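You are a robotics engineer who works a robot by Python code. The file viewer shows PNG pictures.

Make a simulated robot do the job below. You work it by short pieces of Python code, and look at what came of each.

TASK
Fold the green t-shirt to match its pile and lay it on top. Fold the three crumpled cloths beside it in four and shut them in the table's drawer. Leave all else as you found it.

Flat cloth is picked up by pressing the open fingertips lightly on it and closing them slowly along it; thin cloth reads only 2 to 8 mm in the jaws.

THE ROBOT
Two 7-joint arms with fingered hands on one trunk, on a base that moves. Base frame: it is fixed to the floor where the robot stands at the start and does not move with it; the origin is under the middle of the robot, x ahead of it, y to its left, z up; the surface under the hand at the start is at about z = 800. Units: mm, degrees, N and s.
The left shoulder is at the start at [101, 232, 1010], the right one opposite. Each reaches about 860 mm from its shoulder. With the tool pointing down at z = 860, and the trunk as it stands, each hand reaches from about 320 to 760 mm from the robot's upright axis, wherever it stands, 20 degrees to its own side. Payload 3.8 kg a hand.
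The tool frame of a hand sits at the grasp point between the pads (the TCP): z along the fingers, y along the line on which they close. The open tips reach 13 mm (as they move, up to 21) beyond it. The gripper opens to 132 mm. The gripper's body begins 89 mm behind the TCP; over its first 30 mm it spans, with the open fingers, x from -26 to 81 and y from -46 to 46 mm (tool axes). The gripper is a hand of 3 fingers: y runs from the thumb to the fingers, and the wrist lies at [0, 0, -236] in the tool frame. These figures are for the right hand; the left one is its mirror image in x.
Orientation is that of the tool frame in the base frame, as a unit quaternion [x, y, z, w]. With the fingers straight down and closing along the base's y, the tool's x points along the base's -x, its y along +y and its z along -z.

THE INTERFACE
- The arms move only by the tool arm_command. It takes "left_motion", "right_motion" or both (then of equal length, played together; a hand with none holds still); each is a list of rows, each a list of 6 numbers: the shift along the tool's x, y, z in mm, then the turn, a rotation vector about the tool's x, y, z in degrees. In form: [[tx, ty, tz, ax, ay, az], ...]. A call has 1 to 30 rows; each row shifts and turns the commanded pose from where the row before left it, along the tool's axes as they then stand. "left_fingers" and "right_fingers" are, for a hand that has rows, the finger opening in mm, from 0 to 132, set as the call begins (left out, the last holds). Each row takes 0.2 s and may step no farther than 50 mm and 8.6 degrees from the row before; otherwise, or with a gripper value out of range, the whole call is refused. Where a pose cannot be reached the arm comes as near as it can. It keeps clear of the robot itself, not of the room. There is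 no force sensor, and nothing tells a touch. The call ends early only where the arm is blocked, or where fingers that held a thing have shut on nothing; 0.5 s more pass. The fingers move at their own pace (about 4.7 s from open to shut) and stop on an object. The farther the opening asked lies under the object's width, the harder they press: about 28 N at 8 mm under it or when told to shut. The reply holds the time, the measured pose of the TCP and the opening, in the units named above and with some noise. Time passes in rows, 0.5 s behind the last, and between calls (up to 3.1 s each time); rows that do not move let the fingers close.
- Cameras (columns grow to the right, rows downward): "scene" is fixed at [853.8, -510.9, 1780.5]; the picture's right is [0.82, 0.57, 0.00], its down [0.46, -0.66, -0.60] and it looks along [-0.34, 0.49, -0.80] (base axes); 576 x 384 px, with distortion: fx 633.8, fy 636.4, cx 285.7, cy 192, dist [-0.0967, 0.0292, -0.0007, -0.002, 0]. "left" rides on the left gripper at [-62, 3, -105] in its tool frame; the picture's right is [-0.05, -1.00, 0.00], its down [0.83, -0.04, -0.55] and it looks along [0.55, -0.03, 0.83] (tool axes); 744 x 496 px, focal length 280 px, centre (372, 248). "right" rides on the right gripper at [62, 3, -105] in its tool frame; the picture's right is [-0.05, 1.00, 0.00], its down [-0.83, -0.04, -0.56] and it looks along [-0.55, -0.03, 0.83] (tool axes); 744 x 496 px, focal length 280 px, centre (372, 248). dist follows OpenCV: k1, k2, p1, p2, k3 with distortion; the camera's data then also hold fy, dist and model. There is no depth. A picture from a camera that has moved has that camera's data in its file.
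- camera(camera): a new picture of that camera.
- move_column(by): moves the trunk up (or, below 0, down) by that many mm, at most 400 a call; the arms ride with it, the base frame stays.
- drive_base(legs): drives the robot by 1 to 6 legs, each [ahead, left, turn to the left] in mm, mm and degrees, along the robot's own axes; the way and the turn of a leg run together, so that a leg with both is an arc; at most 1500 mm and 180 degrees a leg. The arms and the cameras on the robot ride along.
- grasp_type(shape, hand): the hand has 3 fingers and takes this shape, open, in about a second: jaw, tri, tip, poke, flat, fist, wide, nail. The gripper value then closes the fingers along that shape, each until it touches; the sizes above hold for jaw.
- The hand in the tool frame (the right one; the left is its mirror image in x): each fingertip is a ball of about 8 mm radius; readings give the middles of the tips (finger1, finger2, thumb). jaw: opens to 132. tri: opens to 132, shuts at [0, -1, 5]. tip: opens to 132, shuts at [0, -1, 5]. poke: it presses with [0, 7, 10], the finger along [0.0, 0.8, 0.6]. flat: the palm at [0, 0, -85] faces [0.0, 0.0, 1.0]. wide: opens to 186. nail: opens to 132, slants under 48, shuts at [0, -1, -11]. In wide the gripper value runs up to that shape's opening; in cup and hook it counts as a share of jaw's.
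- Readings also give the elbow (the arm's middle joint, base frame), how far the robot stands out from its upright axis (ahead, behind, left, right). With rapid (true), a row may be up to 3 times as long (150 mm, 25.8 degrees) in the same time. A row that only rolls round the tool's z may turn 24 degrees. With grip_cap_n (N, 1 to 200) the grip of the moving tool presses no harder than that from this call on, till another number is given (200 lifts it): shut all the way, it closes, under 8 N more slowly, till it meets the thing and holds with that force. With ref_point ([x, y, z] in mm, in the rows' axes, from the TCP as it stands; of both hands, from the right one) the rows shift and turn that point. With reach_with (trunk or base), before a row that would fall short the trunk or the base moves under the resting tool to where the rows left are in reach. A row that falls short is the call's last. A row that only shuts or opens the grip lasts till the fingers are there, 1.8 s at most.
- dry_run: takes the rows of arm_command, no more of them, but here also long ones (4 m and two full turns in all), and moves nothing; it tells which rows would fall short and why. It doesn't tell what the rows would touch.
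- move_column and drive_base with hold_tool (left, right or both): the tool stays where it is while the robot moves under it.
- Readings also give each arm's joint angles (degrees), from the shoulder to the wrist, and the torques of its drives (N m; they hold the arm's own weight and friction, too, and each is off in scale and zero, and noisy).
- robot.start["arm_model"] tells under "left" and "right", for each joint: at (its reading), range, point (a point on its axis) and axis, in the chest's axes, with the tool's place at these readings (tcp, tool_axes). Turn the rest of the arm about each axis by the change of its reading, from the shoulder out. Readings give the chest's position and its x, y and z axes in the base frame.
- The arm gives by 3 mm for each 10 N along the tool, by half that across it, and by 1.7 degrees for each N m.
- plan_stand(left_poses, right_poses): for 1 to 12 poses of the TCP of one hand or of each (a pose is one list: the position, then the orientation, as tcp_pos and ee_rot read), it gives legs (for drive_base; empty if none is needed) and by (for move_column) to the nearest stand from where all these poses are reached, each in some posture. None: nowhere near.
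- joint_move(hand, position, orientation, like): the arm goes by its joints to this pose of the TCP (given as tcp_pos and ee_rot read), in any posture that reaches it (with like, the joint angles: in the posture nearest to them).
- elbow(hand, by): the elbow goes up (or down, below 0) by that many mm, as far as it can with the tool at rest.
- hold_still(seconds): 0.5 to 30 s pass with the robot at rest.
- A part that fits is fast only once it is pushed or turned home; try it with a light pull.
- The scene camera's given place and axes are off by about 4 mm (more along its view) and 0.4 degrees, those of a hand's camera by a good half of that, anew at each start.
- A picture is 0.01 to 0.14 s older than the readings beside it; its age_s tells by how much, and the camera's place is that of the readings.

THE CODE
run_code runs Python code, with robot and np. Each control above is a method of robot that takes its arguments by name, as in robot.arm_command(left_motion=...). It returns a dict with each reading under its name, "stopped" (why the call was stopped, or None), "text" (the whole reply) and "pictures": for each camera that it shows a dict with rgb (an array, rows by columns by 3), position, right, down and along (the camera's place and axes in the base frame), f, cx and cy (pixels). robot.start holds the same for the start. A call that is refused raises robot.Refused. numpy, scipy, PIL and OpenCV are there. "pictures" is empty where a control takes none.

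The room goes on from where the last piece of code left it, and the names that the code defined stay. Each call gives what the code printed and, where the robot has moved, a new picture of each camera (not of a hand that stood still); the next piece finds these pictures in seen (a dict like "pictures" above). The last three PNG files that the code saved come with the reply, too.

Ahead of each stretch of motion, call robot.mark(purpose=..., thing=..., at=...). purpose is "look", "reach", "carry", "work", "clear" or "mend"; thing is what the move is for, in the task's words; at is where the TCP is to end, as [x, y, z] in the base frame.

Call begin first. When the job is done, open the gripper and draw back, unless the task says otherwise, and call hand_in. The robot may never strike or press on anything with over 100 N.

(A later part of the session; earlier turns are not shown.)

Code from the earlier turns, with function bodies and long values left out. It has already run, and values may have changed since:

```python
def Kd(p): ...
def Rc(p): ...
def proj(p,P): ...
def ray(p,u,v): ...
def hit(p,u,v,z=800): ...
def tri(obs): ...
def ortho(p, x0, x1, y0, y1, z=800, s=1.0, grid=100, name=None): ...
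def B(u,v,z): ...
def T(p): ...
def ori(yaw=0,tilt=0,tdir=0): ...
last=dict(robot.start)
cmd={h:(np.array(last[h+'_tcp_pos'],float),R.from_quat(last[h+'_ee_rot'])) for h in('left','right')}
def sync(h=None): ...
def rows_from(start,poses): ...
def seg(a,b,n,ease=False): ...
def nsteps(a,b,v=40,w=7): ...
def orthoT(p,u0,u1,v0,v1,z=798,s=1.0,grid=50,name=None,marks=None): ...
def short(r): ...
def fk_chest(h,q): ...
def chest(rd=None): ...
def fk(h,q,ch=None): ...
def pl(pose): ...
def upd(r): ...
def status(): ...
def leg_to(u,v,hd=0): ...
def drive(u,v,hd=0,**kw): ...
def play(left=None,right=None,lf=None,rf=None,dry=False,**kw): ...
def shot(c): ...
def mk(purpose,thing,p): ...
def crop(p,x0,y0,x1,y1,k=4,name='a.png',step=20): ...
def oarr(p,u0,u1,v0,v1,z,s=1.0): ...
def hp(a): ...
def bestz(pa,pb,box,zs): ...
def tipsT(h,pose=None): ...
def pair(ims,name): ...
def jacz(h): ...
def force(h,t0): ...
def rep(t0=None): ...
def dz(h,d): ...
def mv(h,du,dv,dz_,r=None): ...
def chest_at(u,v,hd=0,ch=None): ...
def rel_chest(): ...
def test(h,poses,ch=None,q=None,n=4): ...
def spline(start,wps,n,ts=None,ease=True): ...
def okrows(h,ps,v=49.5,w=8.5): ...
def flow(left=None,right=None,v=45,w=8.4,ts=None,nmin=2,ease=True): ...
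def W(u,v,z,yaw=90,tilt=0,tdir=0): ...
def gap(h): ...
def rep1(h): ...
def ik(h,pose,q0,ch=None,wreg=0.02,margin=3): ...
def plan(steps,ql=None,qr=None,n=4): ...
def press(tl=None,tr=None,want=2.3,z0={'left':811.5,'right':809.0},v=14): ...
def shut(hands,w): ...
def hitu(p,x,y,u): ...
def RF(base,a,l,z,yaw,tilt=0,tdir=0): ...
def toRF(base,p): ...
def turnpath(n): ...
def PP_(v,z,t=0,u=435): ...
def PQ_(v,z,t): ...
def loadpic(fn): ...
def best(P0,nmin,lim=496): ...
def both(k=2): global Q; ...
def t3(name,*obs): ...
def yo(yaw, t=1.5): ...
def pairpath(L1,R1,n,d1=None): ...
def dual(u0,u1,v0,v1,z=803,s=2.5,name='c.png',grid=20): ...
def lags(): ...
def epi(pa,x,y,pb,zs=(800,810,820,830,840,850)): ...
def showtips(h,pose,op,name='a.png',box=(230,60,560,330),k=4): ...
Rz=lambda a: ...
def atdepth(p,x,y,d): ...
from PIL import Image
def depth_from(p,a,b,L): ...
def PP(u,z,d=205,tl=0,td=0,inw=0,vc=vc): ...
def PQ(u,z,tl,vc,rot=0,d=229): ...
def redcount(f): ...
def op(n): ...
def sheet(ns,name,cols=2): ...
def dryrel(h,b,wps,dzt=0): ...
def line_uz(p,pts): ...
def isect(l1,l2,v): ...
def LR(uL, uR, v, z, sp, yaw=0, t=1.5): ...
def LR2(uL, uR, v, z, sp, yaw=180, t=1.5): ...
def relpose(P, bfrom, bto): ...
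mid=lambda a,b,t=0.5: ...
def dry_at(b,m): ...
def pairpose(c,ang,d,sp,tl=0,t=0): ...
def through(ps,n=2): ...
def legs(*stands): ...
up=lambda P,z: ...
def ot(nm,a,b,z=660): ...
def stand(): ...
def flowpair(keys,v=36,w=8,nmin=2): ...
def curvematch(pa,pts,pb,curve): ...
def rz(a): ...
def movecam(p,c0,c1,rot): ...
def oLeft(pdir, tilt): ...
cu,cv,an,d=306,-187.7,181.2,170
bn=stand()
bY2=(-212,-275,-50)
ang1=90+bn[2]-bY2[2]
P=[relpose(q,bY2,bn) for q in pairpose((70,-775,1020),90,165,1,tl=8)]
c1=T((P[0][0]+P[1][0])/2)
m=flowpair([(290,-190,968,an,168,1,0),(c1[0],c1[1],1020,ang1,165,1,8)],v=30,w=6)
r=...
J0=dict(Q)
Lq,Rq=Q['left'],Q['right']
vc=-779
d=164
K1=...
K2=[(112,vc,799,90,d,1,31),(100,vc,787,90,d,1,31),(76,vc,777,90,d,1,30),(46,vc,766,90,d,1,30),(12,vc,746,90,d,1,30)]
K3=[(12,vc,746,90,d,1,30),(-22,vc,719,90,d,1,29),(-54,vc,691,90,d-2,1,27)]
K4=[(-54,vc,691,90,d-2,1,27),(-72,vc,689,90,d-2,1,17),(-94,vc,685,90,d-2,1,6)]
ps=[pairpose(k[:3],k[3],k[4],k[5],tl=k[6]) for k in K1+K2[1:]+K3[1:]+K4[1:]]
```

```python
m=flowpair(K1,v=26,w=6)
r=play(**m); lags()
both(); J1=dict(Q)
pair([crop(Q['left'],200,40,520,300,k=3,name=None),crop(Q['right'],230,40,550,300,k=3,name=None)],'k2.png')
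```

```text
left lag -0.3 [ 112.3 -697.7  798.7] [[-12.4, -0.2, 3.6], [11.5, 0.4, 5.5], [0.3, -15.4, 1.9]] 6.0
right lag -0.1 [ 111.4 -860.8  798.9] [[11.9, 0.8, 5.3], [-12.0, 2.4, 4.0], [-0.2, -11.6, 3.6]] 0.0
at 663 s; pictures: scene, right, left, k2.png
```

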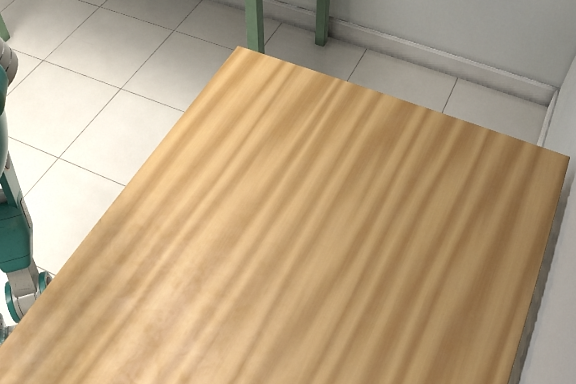

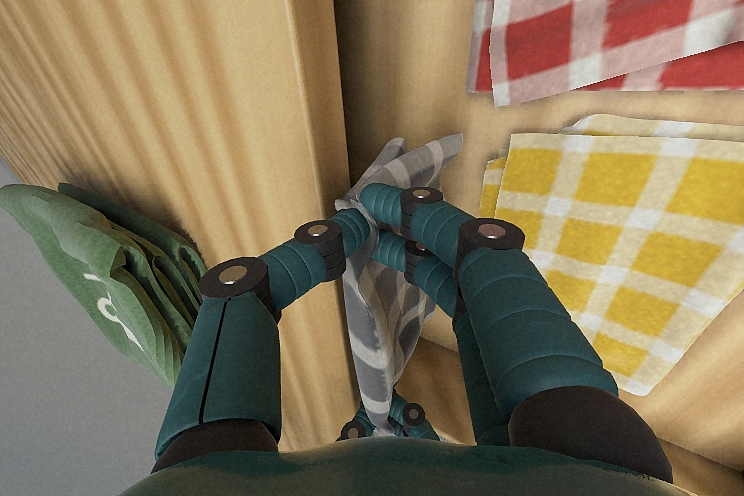

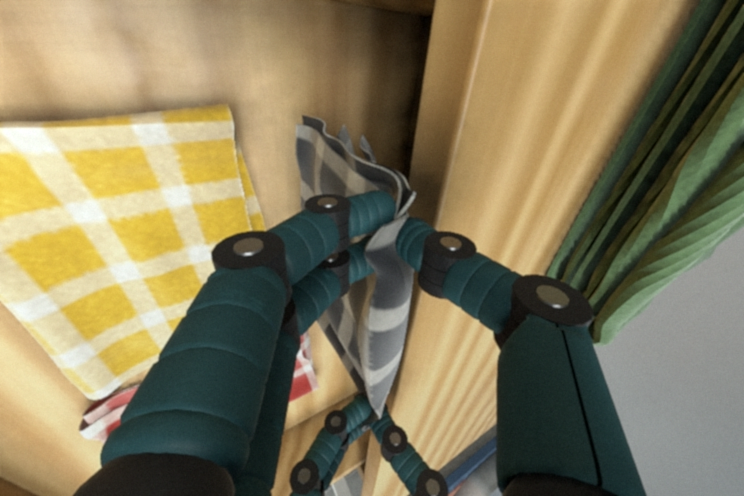

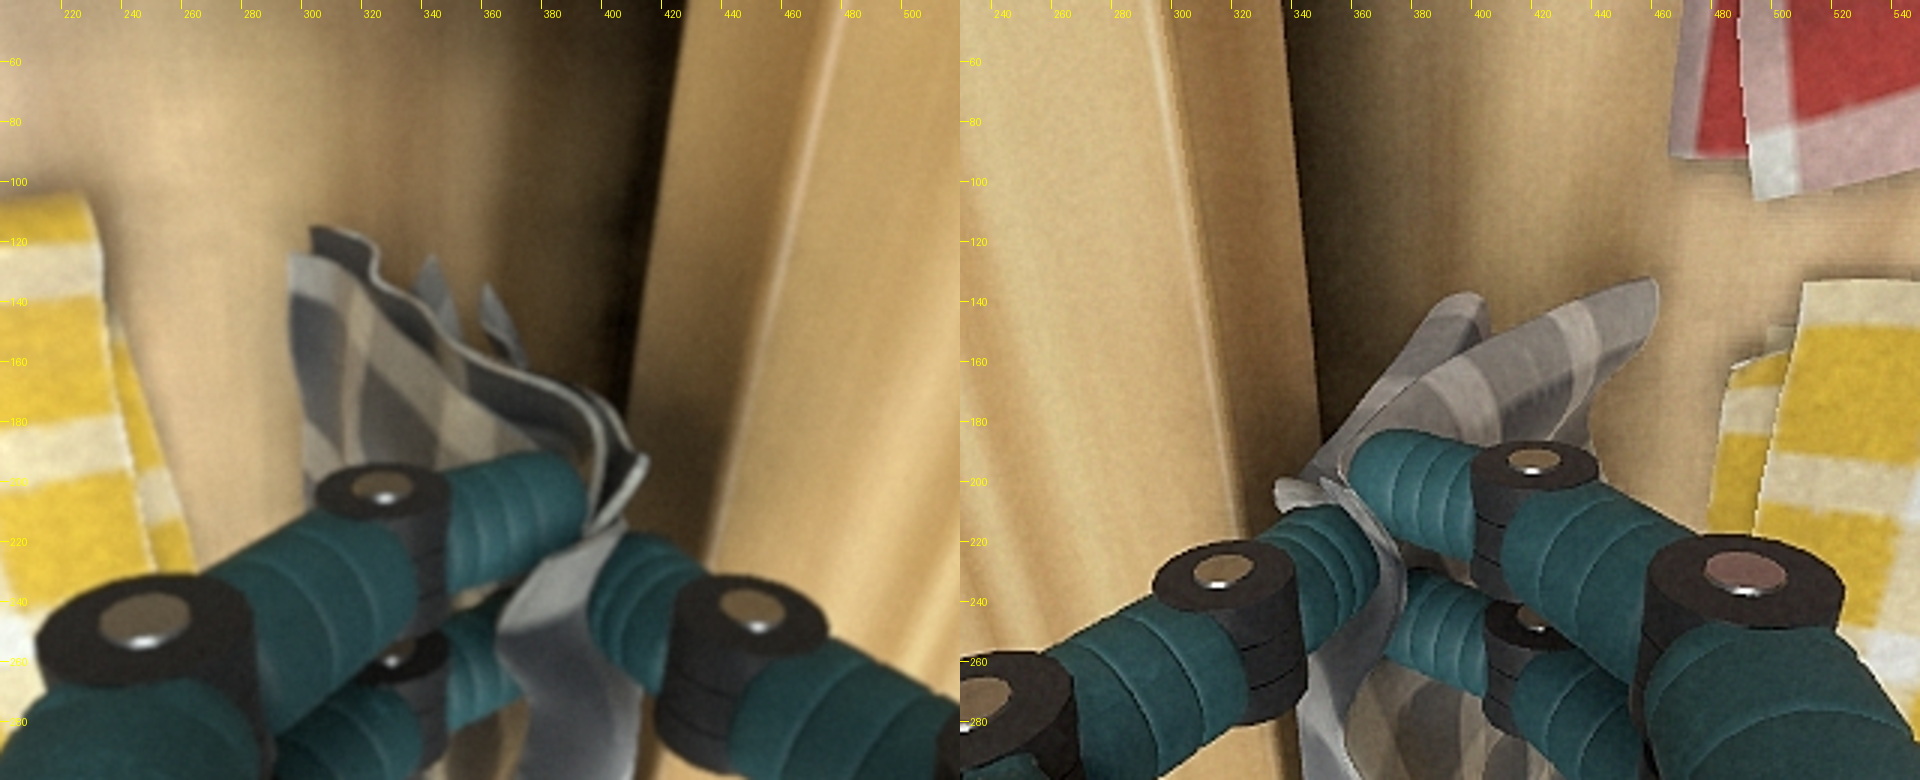

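```python
both()
for n,p,x,y in[('L low1',Q['left'],303,115),('L low2',Q['left'],296,124),('L up1',Q['left'],343,125),('L up2',Q['left'],362,135),('R low',Q['right'],461,134),('R up',Q['right'],400,138),('yel L',Q['left'],230,104),('yel R',Q['right'],511,134),('yel R2',Q['right'],486,162)]:
    print(n,[np.round(T(hit(p,x,y,z))).astype(int).tolist() for z in(655,665,675,685)])
# the same corners seen before the descent, moved with the hand
for h,a,b in(('left',(360,118),(303,115)),('right',(415,138),(461,134))):
    q=dict(J0[h]); q['position']=np.array(q['position'])+(B(112,0,799)-B(67.3,0,1020)); t3(h,(q,*a),(Q[h],*b))
pair([crop(Q['left'],200,40,520,420,k=2,name=None),crop(Q['right'],230,40,550,420,k=2,name=None)],'k2.png')
```

```text
L low1 [[134, -676, 655], [131, -674, 665], [127, -672, 675], [124, -670, 685]]
L low2 [[128, -682, 655], [125, -680, 665], [122, -678, 675], [118, -676, 685]]
L up1 [[169, -685, 655], [164, -682, 665], [159, -680, 675], [154, -678, 685]]
L up2 [[188, -694, 655], [182, -691, 665], [176, -689, 675], [170, -686, 685]]
R low [[115, -870, 655], [112, -873, 665], [110, -875, 675], [107, -877, 685]]
R up [[168, -864, 655], [163, -867, 665], [158, -869, 675], [153, -872, 685]]
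yel L [[83, -667, 655], [82, -666, 665], [81, -664, 675], [80, -663, 685]]
yel R [[80, -872, 655], [78, -875, 665], [77, -877, 675], [76, -879, 685]]
yel R2 [[93, -851, 655], [92, -854, 665], [90, -857, 675], [88, -860, 685]]
left [ 114.7 -666.   711.5] [[0.0, -0.8], [0.1, 0.9]]
right [  94.1 -887.5  734.9] [[0.2, -3.0], [-0.6, 3.3]]
at 664 s; pictures: k2.png
```

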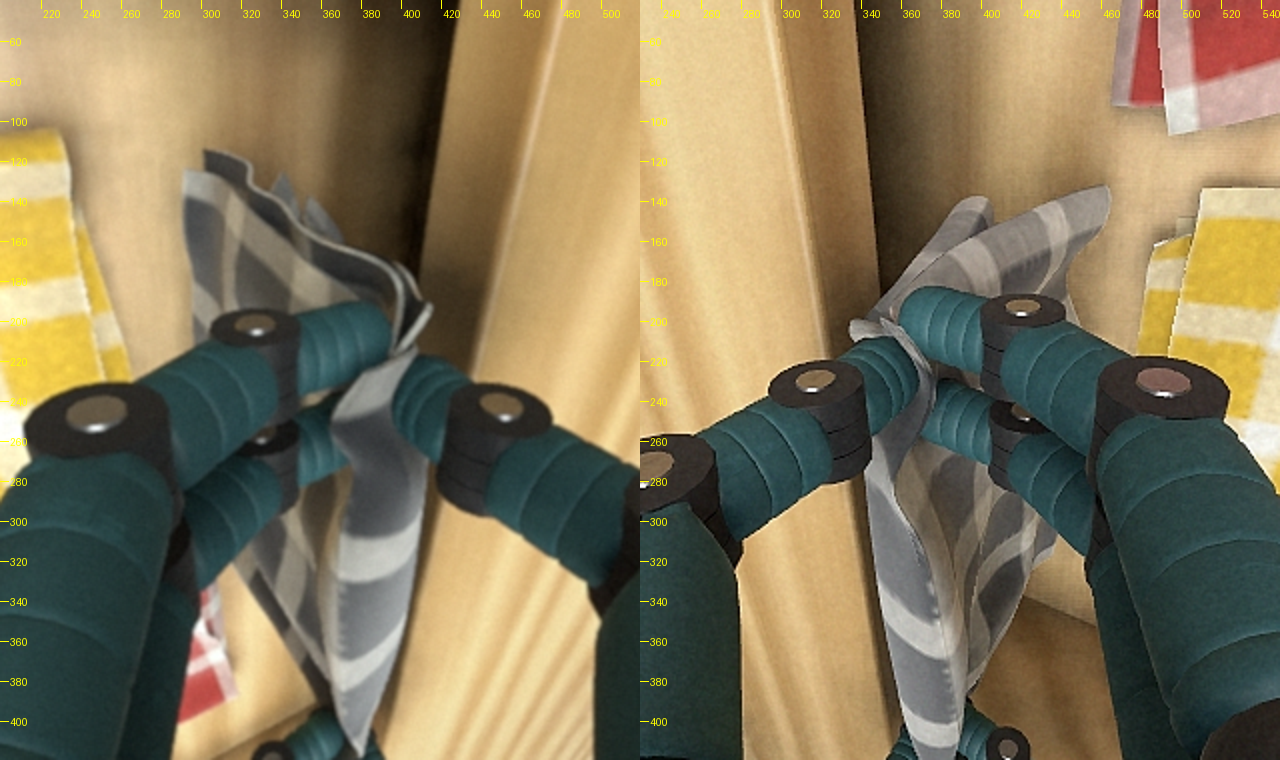

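```python
K2=[(112,vc,799,90,d,1,31),(84,vc,795,90,d,1,31),(67,vc,783,90,d,1,31),(43,vc,770,90,d,1,30),(13,vc,750,90,d,1,30),(-14,vc,726,90,d,1,30)]
m=flowpair(K2,v=13,w=6); print(len(m['left']))
r=play(**m); lags()
both(); J2=dict(Q)
dual(-140,180,-930,-630,z=664,s=2.4,name='k1.png')
```

```text
15
left lag -0.2 [ -14.5 -697.9  725.8] [[-12.4, -0.2, 3.6], [11.5, 0.4, 5.5], [0.3, -15.4, 1.9]] 6.0
right lag -0.3 [ -15.1 -861.2  725.7] [[11.9, 0.8, 5.3], [-12.0, 2.4, 4.0], [-0.2, -11.6, 3.6]] 0.0
at 668 s; pictures: scene, right, left, k1.png
```

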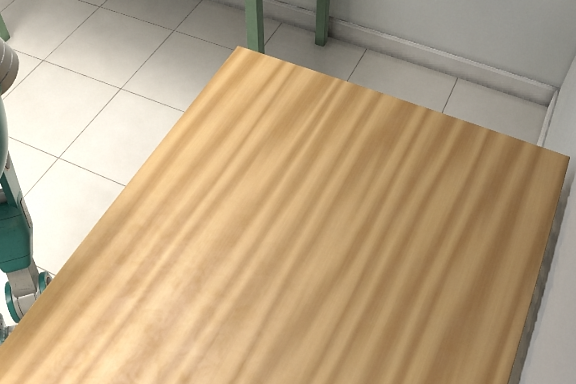

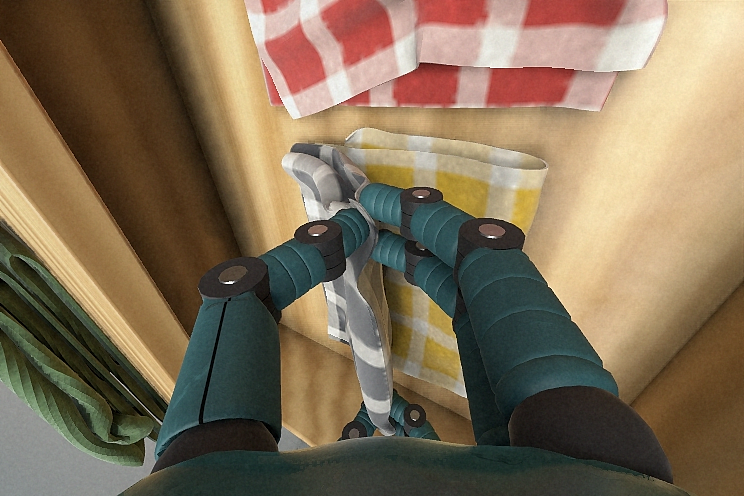

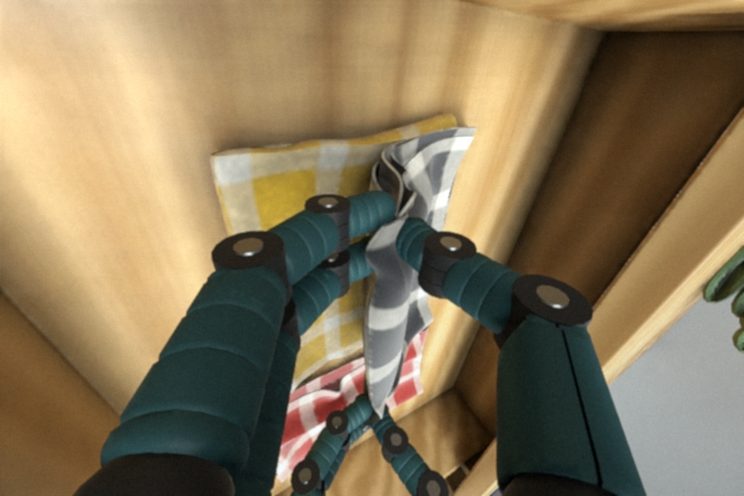

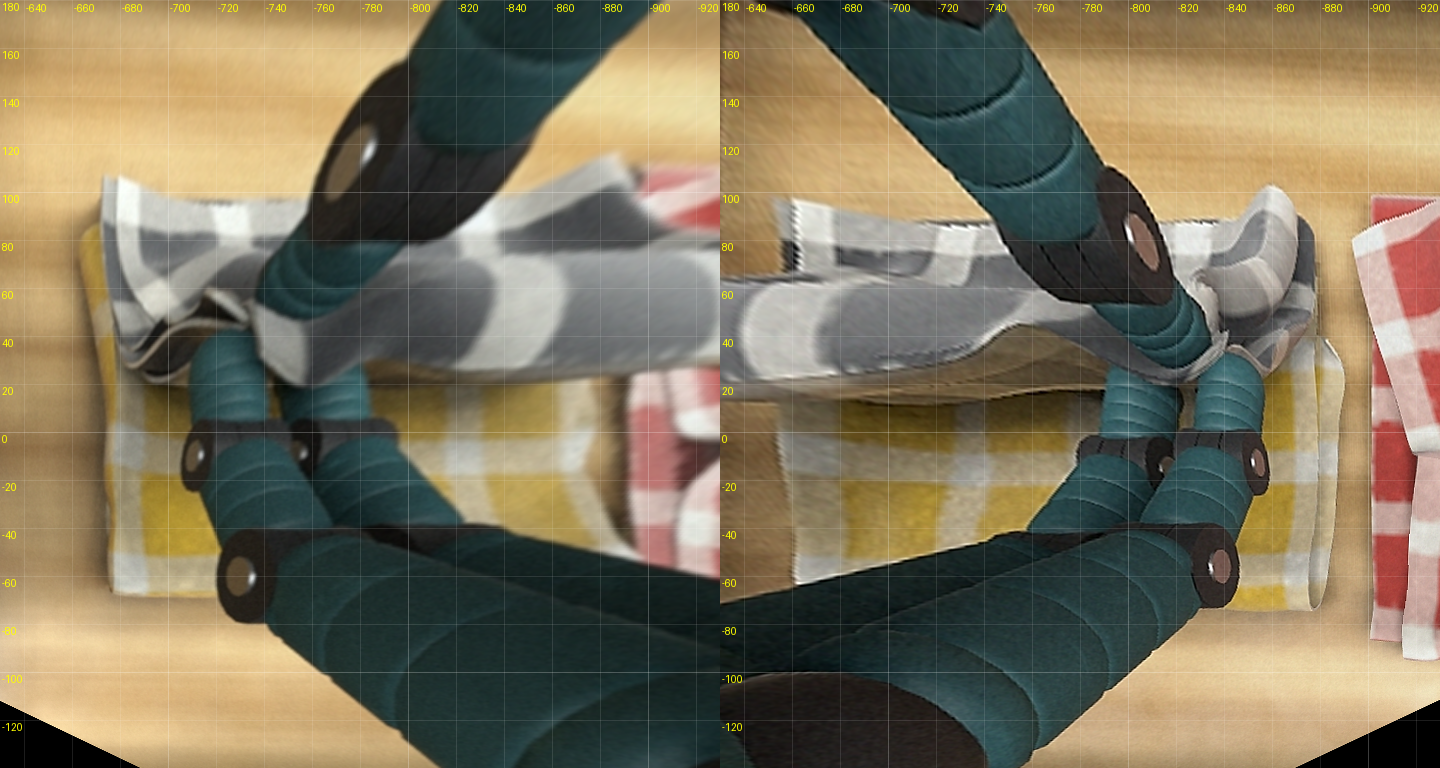

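```python
m=flowpair([(-14,vc,726,90,d,1,30),(-34,vc,708,90,d-1,1,29),(-52,vc,692,90,d-2,1,28)],v=14,w=6)
r=play(**m); lags()
both(); J3=dict(Q)
if not r['stopped']:
    mk('work','dark cloth, fold laid flat',B(-92,vc,686))
    m=flowpair([(-52,vc,692,90,d-2,1,28),(-70,vc,690,90,d-2,1,18),(-92,vc,686,90,d-2,1,8)],v=10,w=5)
    m={h:[cmd[h]]*5+m[h] for h in m}
    play(**m,lf=26,rf=26); lags()
    both(); J4=dict(Q)
    dual(-150,160,-930,-630,z=668,s=2.4,name='k1.png')
```

```text
left lag -0.3 [ -53.2 -698.5  691.7] [[-12.4, -0.2, 3.6], [11.5, 0.4, 5.5], [0.3, -15.4, 1.9]] 6.0
right lag 0.0 [ -52.2 -860.4  692. ] [[11.9, 0.8, 5.3], [-12.0, 2.4, 4.0], [-0.2, -11.6, 3.6]] 0.0
left lag -0.2 [ -92.3 -698.8  685.8] [[-11.7, 21.4, 5.1], [11.6, 20.6, 5.1], [0.4, -22.0, 4.1]] 27.0
right lag 0.0 [ -92.5 -860.3  686. ] [[11.1, 20.8, 5.2], [-12.0, 21.0, 5.3], [0.3, -22.3, 4.5]] 26.7
at 673 s; pictures: scene, right, left, k1.png
```

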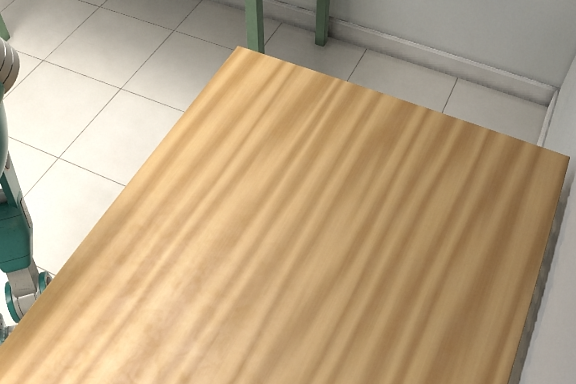

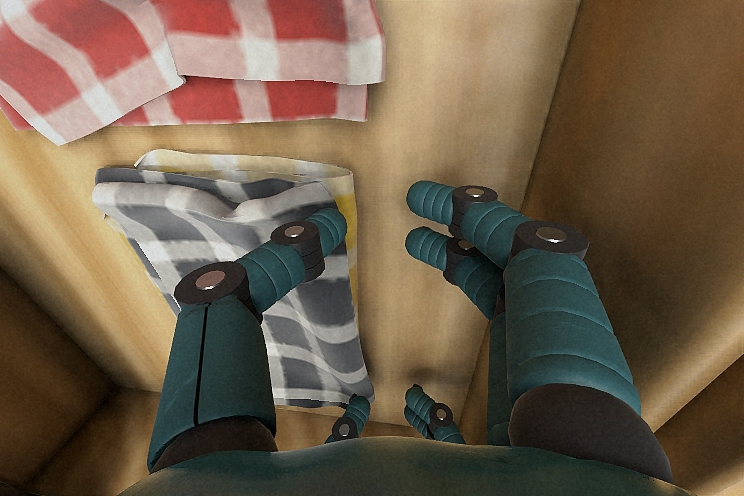

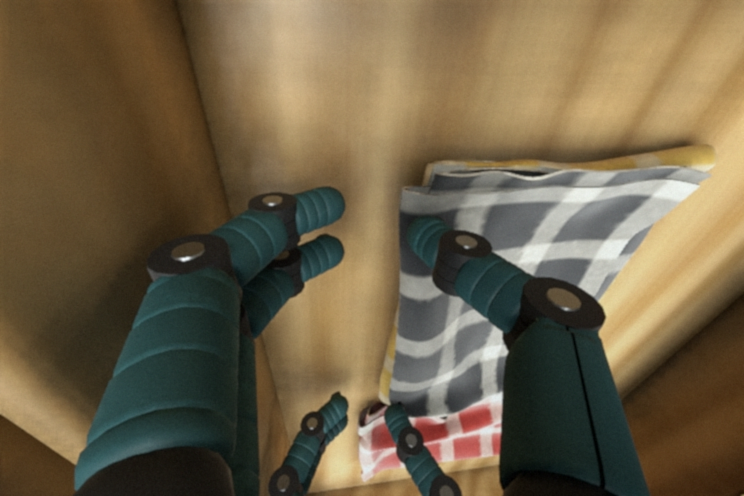

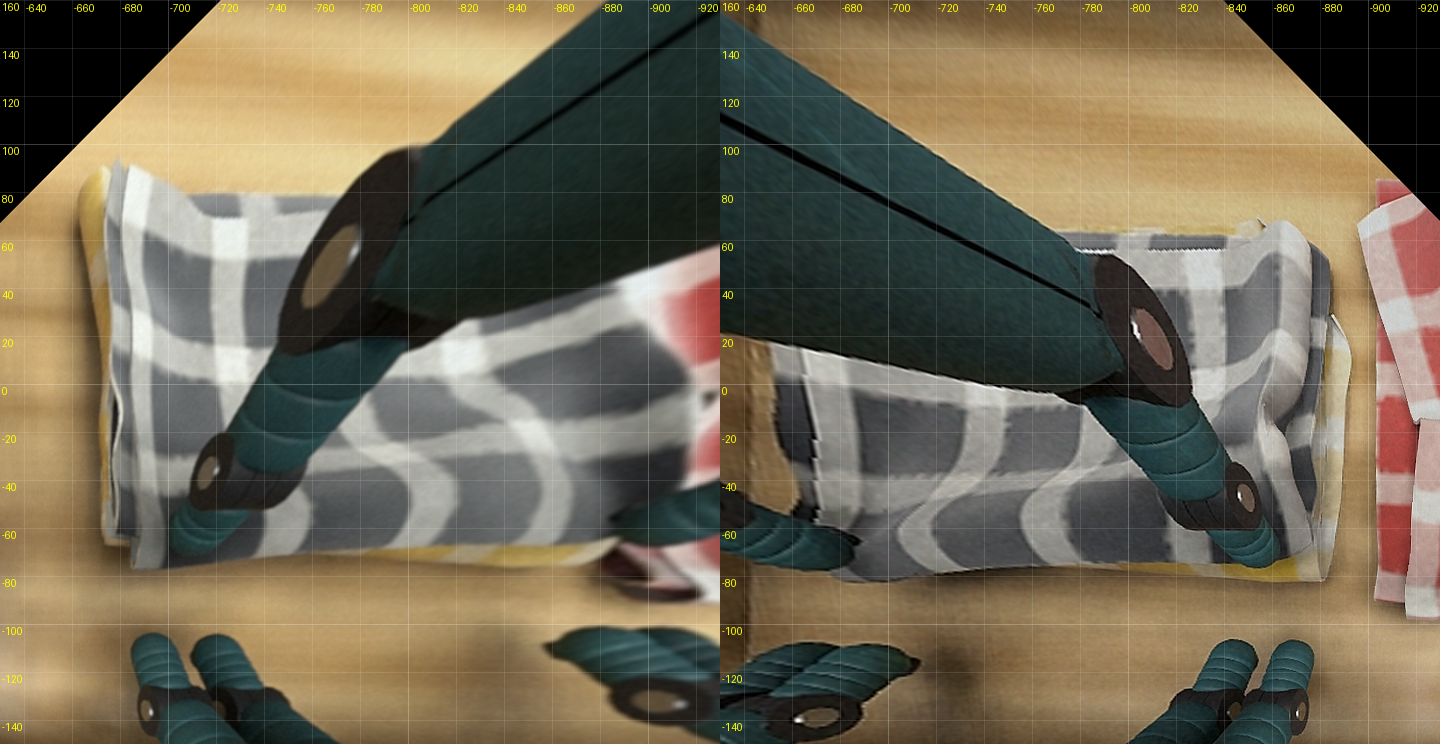

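```python
pa=pairpose((-90,vc,730),90,d-2,1,tl=8)
L1=W(-20,-660,860,90,8,0); R1=W(-110,-850,850,90,14,0)
m=flow([pa[0],W(-62,-688,795,90,8,0),L1],[pa[1],W(-92,-858,795,90,10,0),R1],v=30)
mk('clear','dark cloth',R1[0])
if play(**m,dry=True):
    play(**m); lags()
    both(); J5=dict(Q)
    dual(-260,180,-1120,-630,z=664,s=1.7,name='k1.png')
```

```text
dry: every row is in reach
left lag -0.4 [ -19.3 -660.3  859.6] [[-11.7, 21.4, 5.1], [11.6, 20.6, 5.1], [0.4, -22.0, 4.1]] 27.0
right lag -0.3 [-110.6 -849.8  849.7] [[11.1, 20.8, 5.2], [-12.0, 21.0, 5.3], [0.3, -22.3, 4.5]] 26.7
at 675 s; pictures: scene, right, left, k1.png
```

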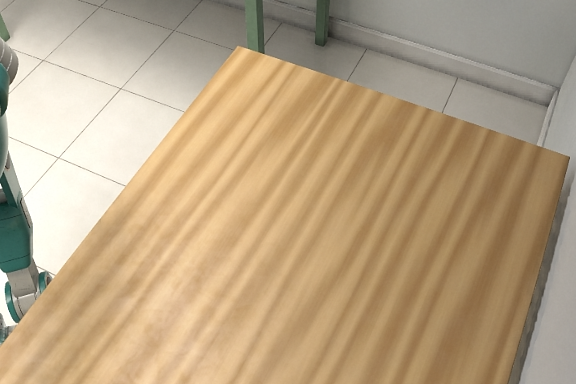

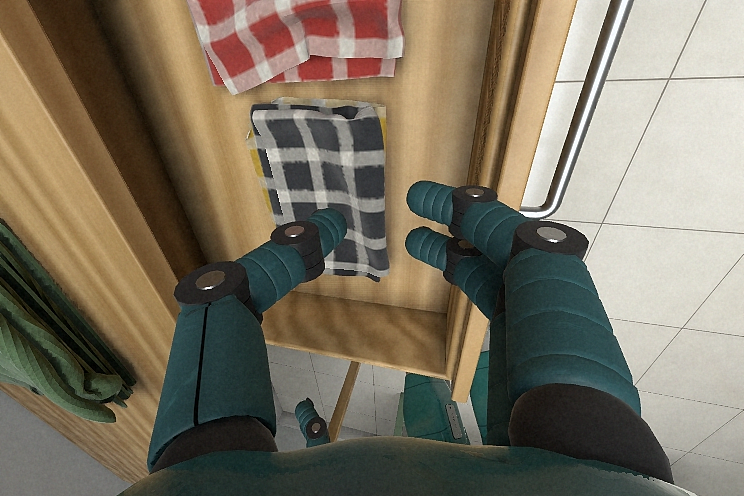

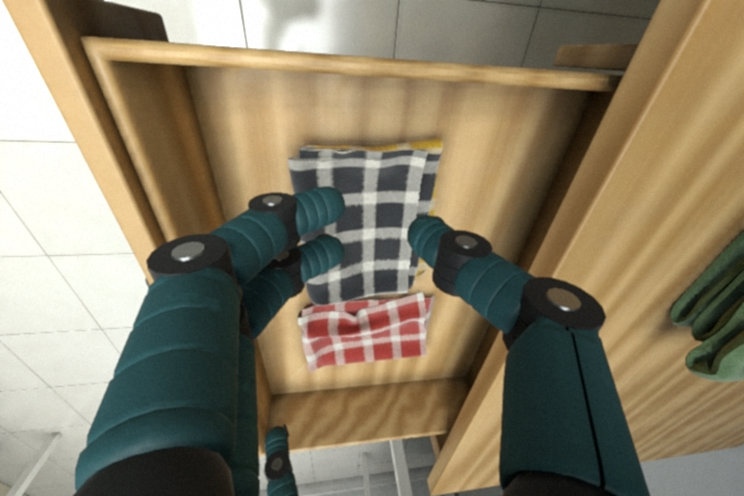

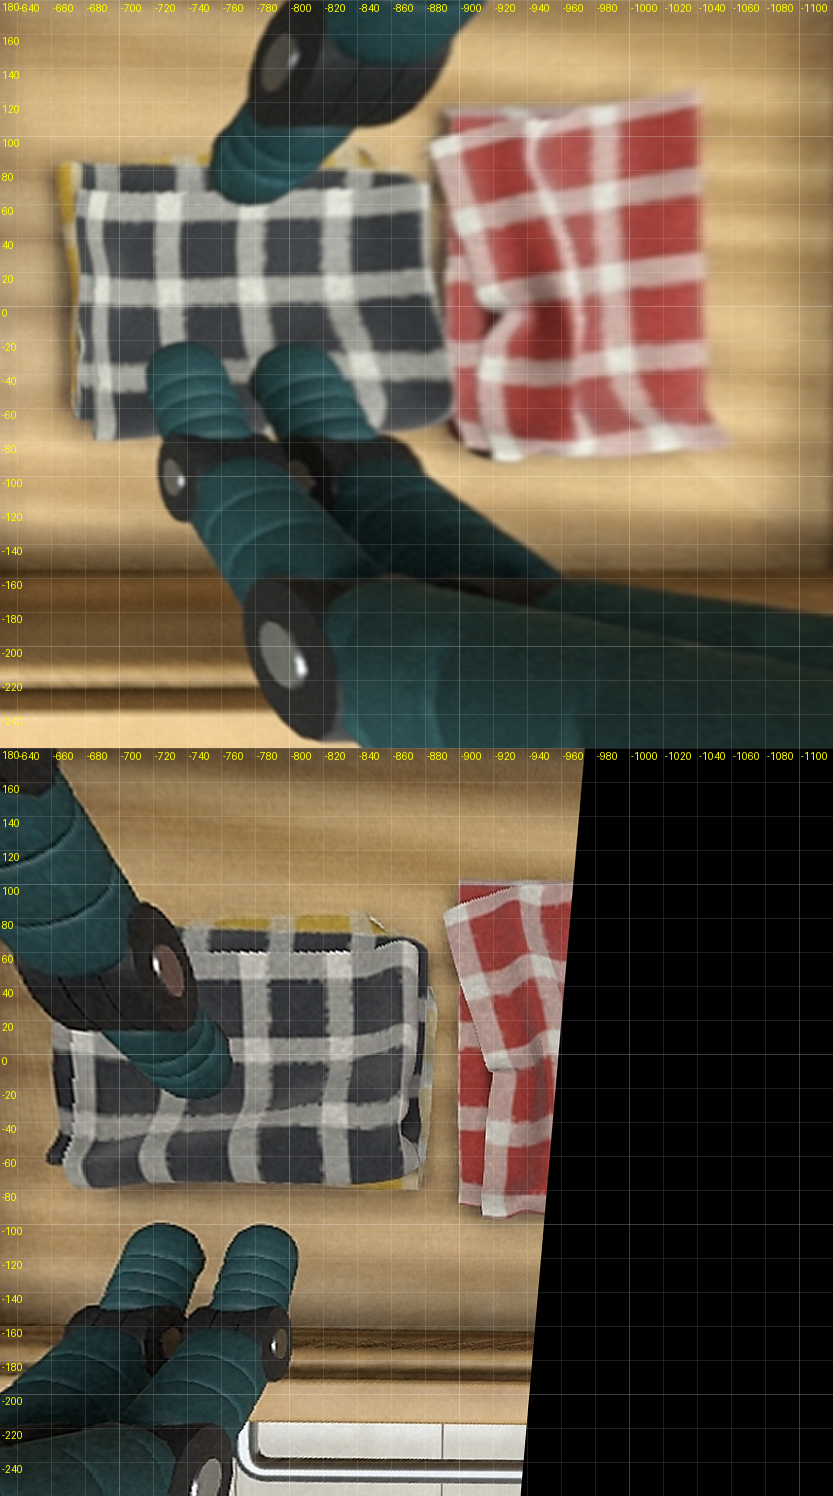

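```python
pair([crop(Q['left'],270,130,460,380,k=4,name=None),crop(Q['right'],170,0,420,290,k=4,name=None)],'k2.png')
Lq,Rq=Q['left'],Q['right']
print('facade outer top edge',[np.round(T(hit(Rq,x,y,762))) for x,y in((576,5),(545,120),(522,200),(467,400))],[np.round(T(hit(Lq,x,y,762))) for x,y in((2,15),(140,280))])
print('handle',[np.round(T(hit(Rq,x,y,709))) for x,y in((620,10),(575,150),(552,205),(530,212))])
print('table edge',[np.round(T(hit(Rq,x,y,799))) for x,y in((0,70),(140,265))],[np.round(T(hit(Lq,x,y,799))) for x,y in((700,10),(470,400))])
for v_,z_,tl in((-765,695,60),(-878,735,60)):
    ps=[W(-200,v_-20,830,90,35,0),W(-245,v_,770,90,55,0),W(-235,v_,z_,90,tl,0),W(-50,v_,z_,90,tl,0),W(150,v_,z_,90,tl,0)]
    test('right',ps)
    pp=[cmd['right']]+ps; rows=[]
    for a,b in zip(pp[:-1],pp[1:]): rows+=seg(a,b,5)
    play(right=rows,dry=True)
```

```text
facade outer top edge [array([-191., -928.,  762.]), array([-191., -879.,  762.]), array([-190., -831.,  762.]), array([-187., -580.,  762.])] [array([-193., -589.,  762.]), array([-194., -758.,  762.])]
handle [array([-230., -929.,  709.]), array([-231., -849.,  709.]), array([-228., -804.,  709.]), array([-213., -797.,  709.])]
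table edge [array([ 147., -920.,  799.]), array([ 134., -763.,  799.])] [array([ 155., -567.,  799.]), array([ 127., -941.,  799.])]
  right [-200. -785.  830.] q [ 74. 108. -88. 128. -82.  19. -23.] err 0.0 elbow [-563. -718. 1206.]
  right [-245. -765.  770.] q [  25.  103.  -64.  118.   46.   23. -166.] err 0.0 elbow [-583. -712. 1162.]
  right [-235. -765.  695.] q [  25.   87.  -67.  103.   41.   29. -169.] err 0.0 elbow [-579. -714. 1073.]
  right [ -50. -765.  695.] q [  41.   67.  -63.  101.   44.    3. -168.] err 0.0 elbow [-496. -738.  987.]
  right [ 150. -765.  695.] q [  64.   41.  -71.   76.   49.   -6. -167.] err 0.0 elbow [-320. -745.  949.]
dry: every row is in reach
  right [-200. -898.  830.] q [ 69. 100. -77. 103. -51.  32. -55.] err 0.0 elbow [-540. -743. 1177.]
  right [-245. -878.  770.] q [  29.   95.  -55.   94.    8.   32. -124.] err 0.0 elbow [-574. -723. 1123.]
  right [-235. -878.  735.] q [  27.   86.  -53.   86.   10.   36. -130.] err 0.0 elbow [-569. -722. 1073.]
  right [ -50. -878.  735.] q [  55.   71.  -70.   85.   -1.   18. -114.] err 0.0 elbow [-468. -769. 1032.]
  right [ 150. -878.  735.] q [  78.   44.  -86.   57.   -2.   16. -101.] err 0.0 elbow [-285. -772. 1012.]
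dry: every row is in reach
at 675 s; pictures: scene, k2.png
```

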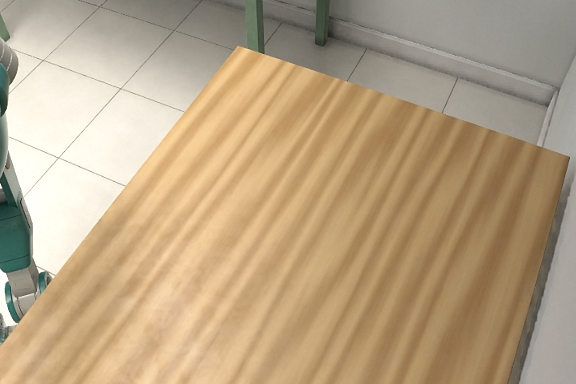

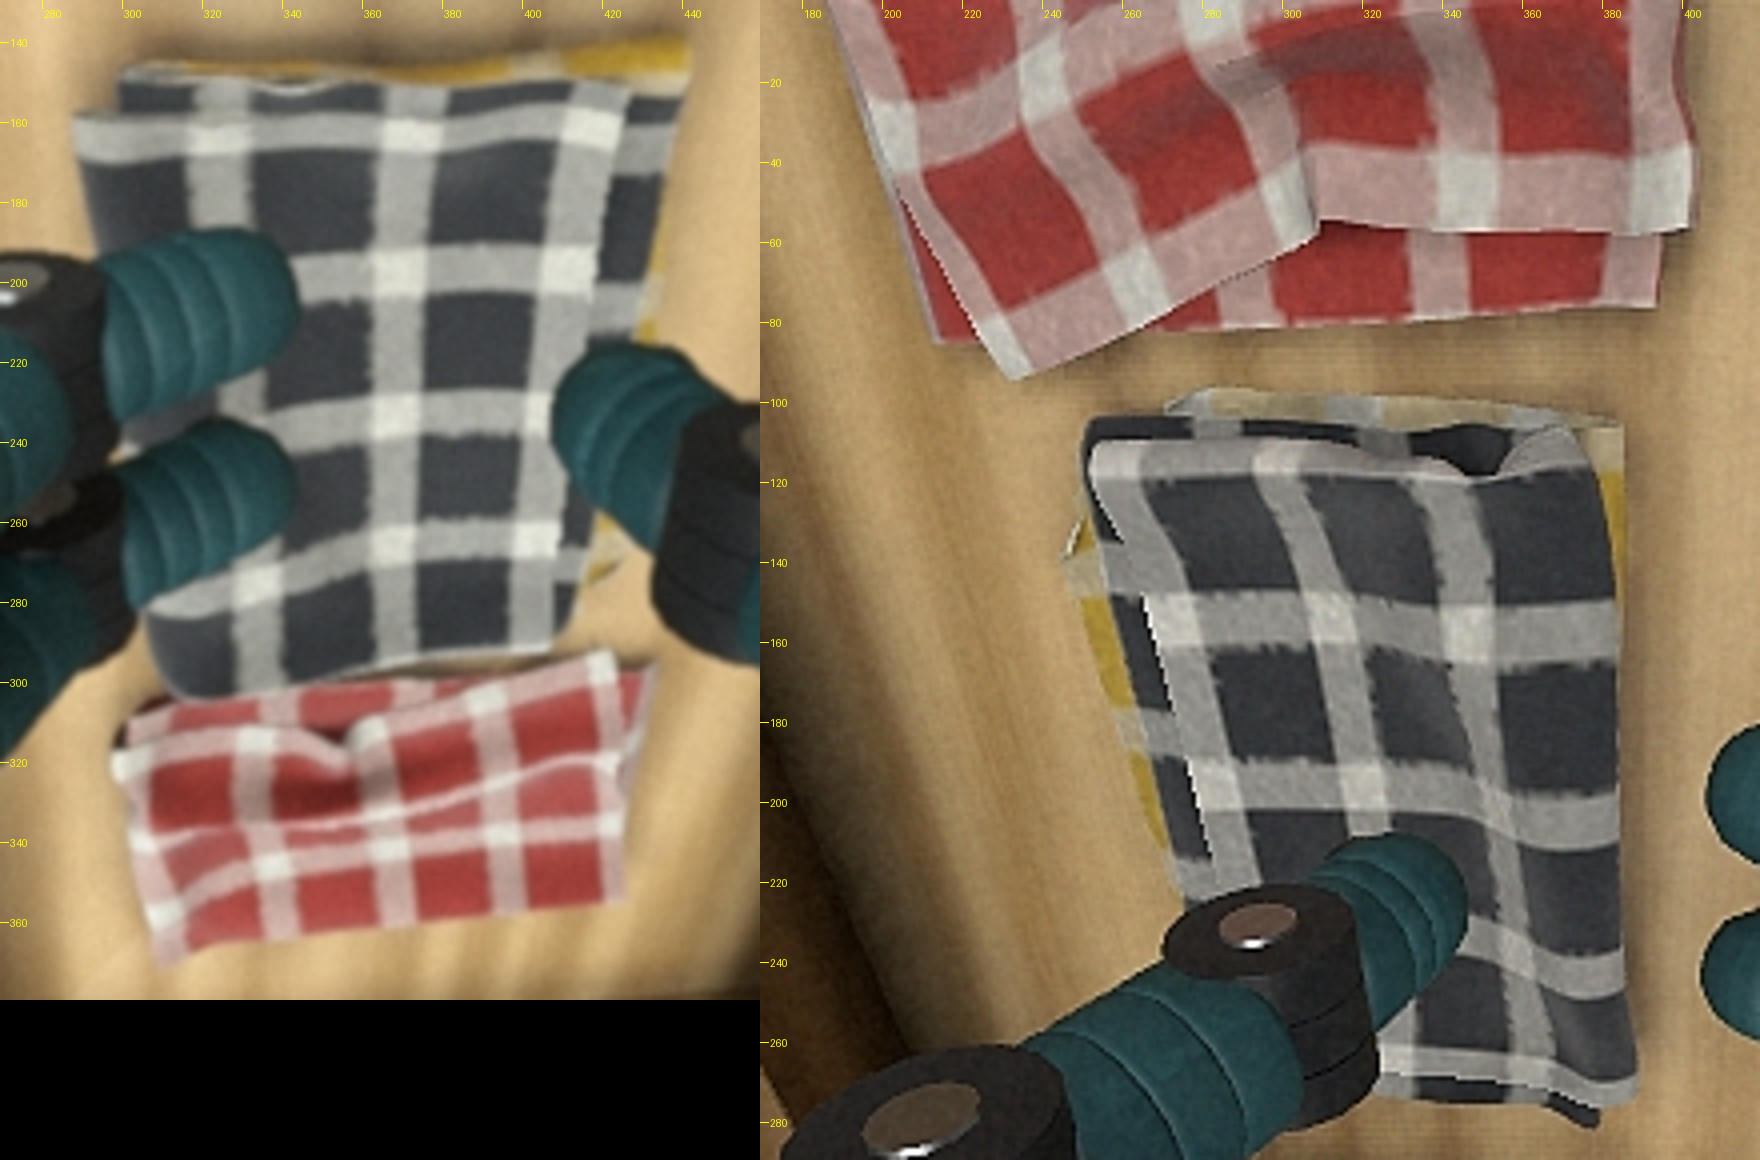

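```python
for td0,td1 in((-35,-25),(-20,-20),(-30,0)):
    ps=[W(-205,-810,825,90+td0*.6,35,td0*.6),W(-250,-770,775,90+td0,55,td0),W(-232,-755,700,90+td0,62,td0),W(-50,-755,695,90+(td0+td1)/2,64,(td0+td1)/2),W(145,-755,695,90+td1,66,td1)]
    print(td0,td1); test('right',ps)
```

```text
-35 -25
  right [-205. -810.  825.] q [  70.  108.  -85.  133. -131.   22.   41.] err 0.0 elbow [-563. -719. 1203.]
  right [-250. -770.  775.] q [ -24.   57.    3.  134. -161.   26.   31.] err 0.0 elbow [-667. -533.  994.]
  right [-232. -755.  700.] q [ -19.   39.   -6.  120. -161.   12.   12.] err 0.0 elbow [-630. -473.  920.]
  right [ -50. -755.  695.] q [   4.   17.  -11.  111. -161.   28.   -7.] err 0.0 elbow [-480. -480.  816.]
  right [ 145. -755.  695.] q [  28.   -9.   -1.   85. -161.   30.  -32.] err 0.0 elbow [-282. -475.  810.]
-20 -20
  right [-205. -810.  825.] q [  73.  108.  -88.  129. -106.   17.    9.] err 0.0 elbow [-563. -719. 1205.]
  right [-250. -770.  775.] q [ -25.   78.   -1.  127. -161.    5.   38.] err 0.0 elbow [-662. -611. 1078.]
  right [-232. -755.  700.] q [ -14.   62.  -16.  114. -161.   -3.   22.] err 0.0 elbow [-647. -576.  984.]
  right [ -50. -755.  695.] q [  11.   40.  -24.  109. -161.   19.   12.] err 0.0 elbow [-526. -588.  863.]
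  right [ 145. -755.  695.] q [  32.    9.  -18.   84. -161.   26.   -9.] err 0.0 elbow [-328. -555.  812.]
-30 0
  right [-205. -810.  825.] q [  71.  108.  -86.  131. -124.   20.   32.] err 0.0 elbow [-563. -719. 1204.]
  right [-250. -770.  775.] q [ -25.   65.    2.  132. -161.   19.   34.] err 0.0 elbow [-670. -563. 1026.]
  right [-232. -755.  700.] q [ -18.   48.   -9.  118. -161.    7.   16.] err 0.0 elbow [-642. -510.  942.]
  right [ -50. -755.  695.] q [  15.   47.  -30.  107. -156.   14.   13.] err 0.0 elbow [-531. -625.  886.]
  right [ 145. -755.  695.] q [  58.   40.  -66.   77. -140.    0.   16.] err 0.0 elbow [-337. -731.  926.]
at 675 s; pictures: none, as the robot has not moved
```

```python
vp,zp=-738,718
ps=[W(-190,-805,835,55,24,0),W(-250,-760,790,15,34,0),W(-235,vp,zp+4,0,38,0),W(-50,vp,zp,0,39,0),W(145,vp,zp,0,42,0)]
test('right',ps)
print('inner side dir',np.round(T(ps[-1][1].apply([-1,0,0])),2))
pp=[cmd['right']]+ps; rows=[]
for a,b in zip(pp[:-1],pp[1:]): rows+=seg(a,b,5)
play(right=rows,dry=True)
Lr=W(40,-560,960,60,10,-50); test('left',[Lr])
```

```text
right [-190. -805.  835.] q [ 80. 102. -84. 124. -87.  38.  23.] err 0.0 elbow [-540. -739. 1195.]
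  right [-250. -760.  790.] q [ 68. 110. -95. 130. -84.  10.  46.] err 0.0 elbow [-574. -707. 1209.]
  right [-235. -738.  722.] q [  28.   97.  -61.  124. -133.    6.  103.] err 0.0 elbow [-577. -720. 1133.]
  right [ -50. -738.  718.] q [  49.   69.  -60.  115. -132.   33.  106.] err 0.0 elbow [-477. -757. 1010.]
  right [ 145. -738.  718.] q [  67.   40.  -63.   86. -128.   38.  102.] err 0.0 elbow [-304. -750.  961.]
inner side dir [0.74 0.   0.67]
dry: every row is in reach
  left [  40. -560.  960.] q [106.  41. -65. 122.  87. -99. -57.] err 0.0 elbow [ 267. -373. 1157.]
at 675 s; pictures: scene
```

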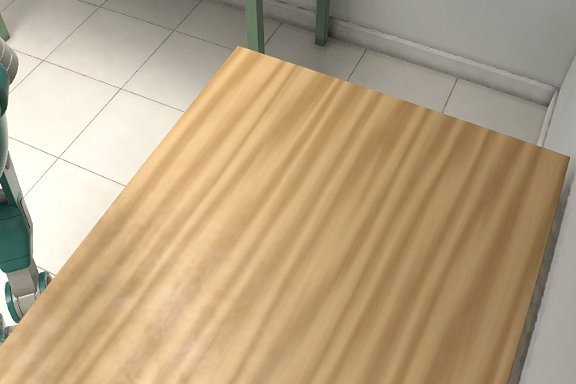

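```python
Lr=W(60,-545,950,80,16,-60)
Rw=[W(-190,-808,838,55,18,0),W(-252,-760,795,15,23,0),W(-238,vp,zp+6,0,25,0)]
m=flow([Lr],Rw,v=32,w=8)
print(len(m['right']),[np.round(T(p[0])).astype(int).tolist() for p in m['right']])
test('left',[Lr]); test('right',Rw)
if play(**m,dry=True):
    mk('reach',"the table's drawer",Rw[-1][0])
    play(**m); status()
```

```text
15 [[-120, -845, 850], [-132, -840, 849], [-146, -833, 847], [-161, -825, 845], [-176, -817, 842], [-190, -808, 838], [-206, -798, 833], [-222, -789, 827], [-237, -780, 819], [-247, -771, 809], [-252, -762, 798], [-251, -755, 784], [-248, -748, 763], [-243, -743, 742], [-238, -738, 724]]
  left [  60. -545.  950.] q [103.  47. -65. 131.  80. -96. -35.] err 0.0 elbow [ 287. -343. 1150.]
  right [-190. -808.  838.] q [ 83.  99. -83. 123. -89.  47.  27.] err 0.0 elbow [-527. -749. 1191.]
  right [-252. -760.  795.] q [  73.  109.  -91.  133. -100.   28.   68.] err 0.0 elbow [-567. -715. 1207.]
  right [-238. -738.  724.] q [  61.   98.  -89.  129. -129.   22.  106.] err 0.0 elbow [-546. -743. 1153.]
dry: every row is in reach
t 678.6 base uv [-216.5 -278. ] hd -50.2 chest [-202. -295. 1129.] travel [-426.0, 56.0]
left tcpT [  60.6 -545.8  949.4] cmd [  60. -545.  950.] w 27.0 q [104.  48. -65. 130.  80. -96. -35.]
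right tcpT [-238.1 -737.   723.8] cmd [-238. -738.  724.] w 26.7 q [  65.   98.  -93.  129. -130.   22.  108.]
at 679 s; pictures: scene, right, left
```

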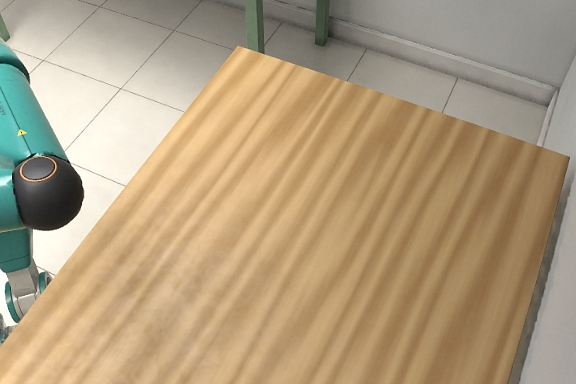

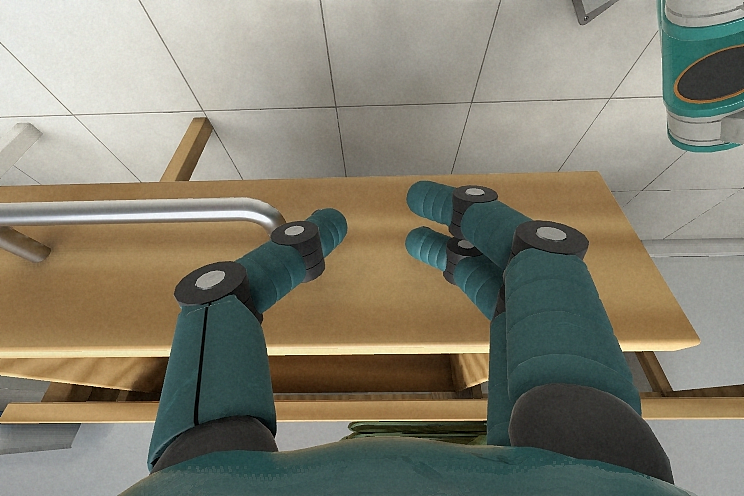

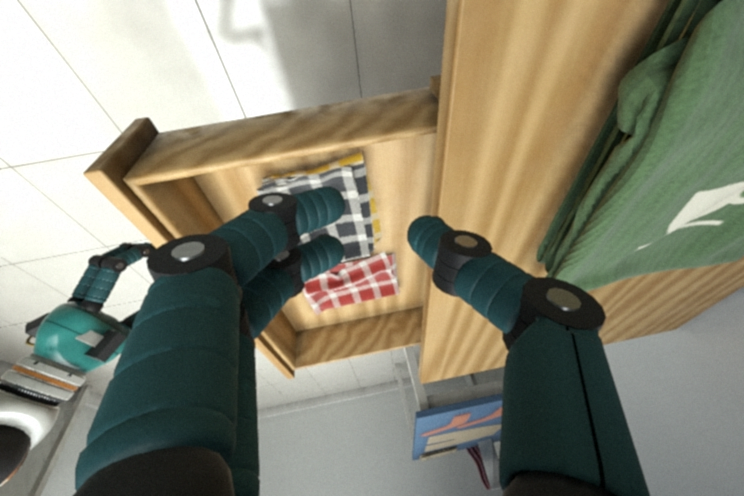

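```python
Rw=[W(-205,vp,722,0,26,0),W(-50,vp,719,0,34,0),W(100,vp,717,0,42,0)]
m=flow(None,Rw,v=19,w=6); print(len(m['right']))
if play(**m,dry=True):
    mk('work',"the table's drawer",B(130,vp,717))
    play(**m); status(); print(last['right_fingertips'])
both(); K0=dict(Q)
Image.fromarray(Q['left']['rgb']).resize((1488,992),Image.BICUBIC).save('a.png')
```

```text
23
dry: every row is in reach
t 683.6 base uv [-216.5 -278.1] hd -50.2 chest [-202. -295. 1129.] travel [-426.0, 56.0]
left tcpT [  60.2 -546.   949.6] cmd [  60. -545.  950.] w 27.0 q [103.  47. -66. 130.  80. -96. -35.]
right tcpT [  99.5 -738.2  716.8] cmd [ 100. -738.  717.] w 27.0 q [  75.   51.  -81.   95. -133.   28.  120.]
[[11.1, 20.8, 5.2], [-12.1, 22.0, 5.7], [0.3, -22.3, 4.5]]
at 684 s; pictures: scene, right, a.png
```

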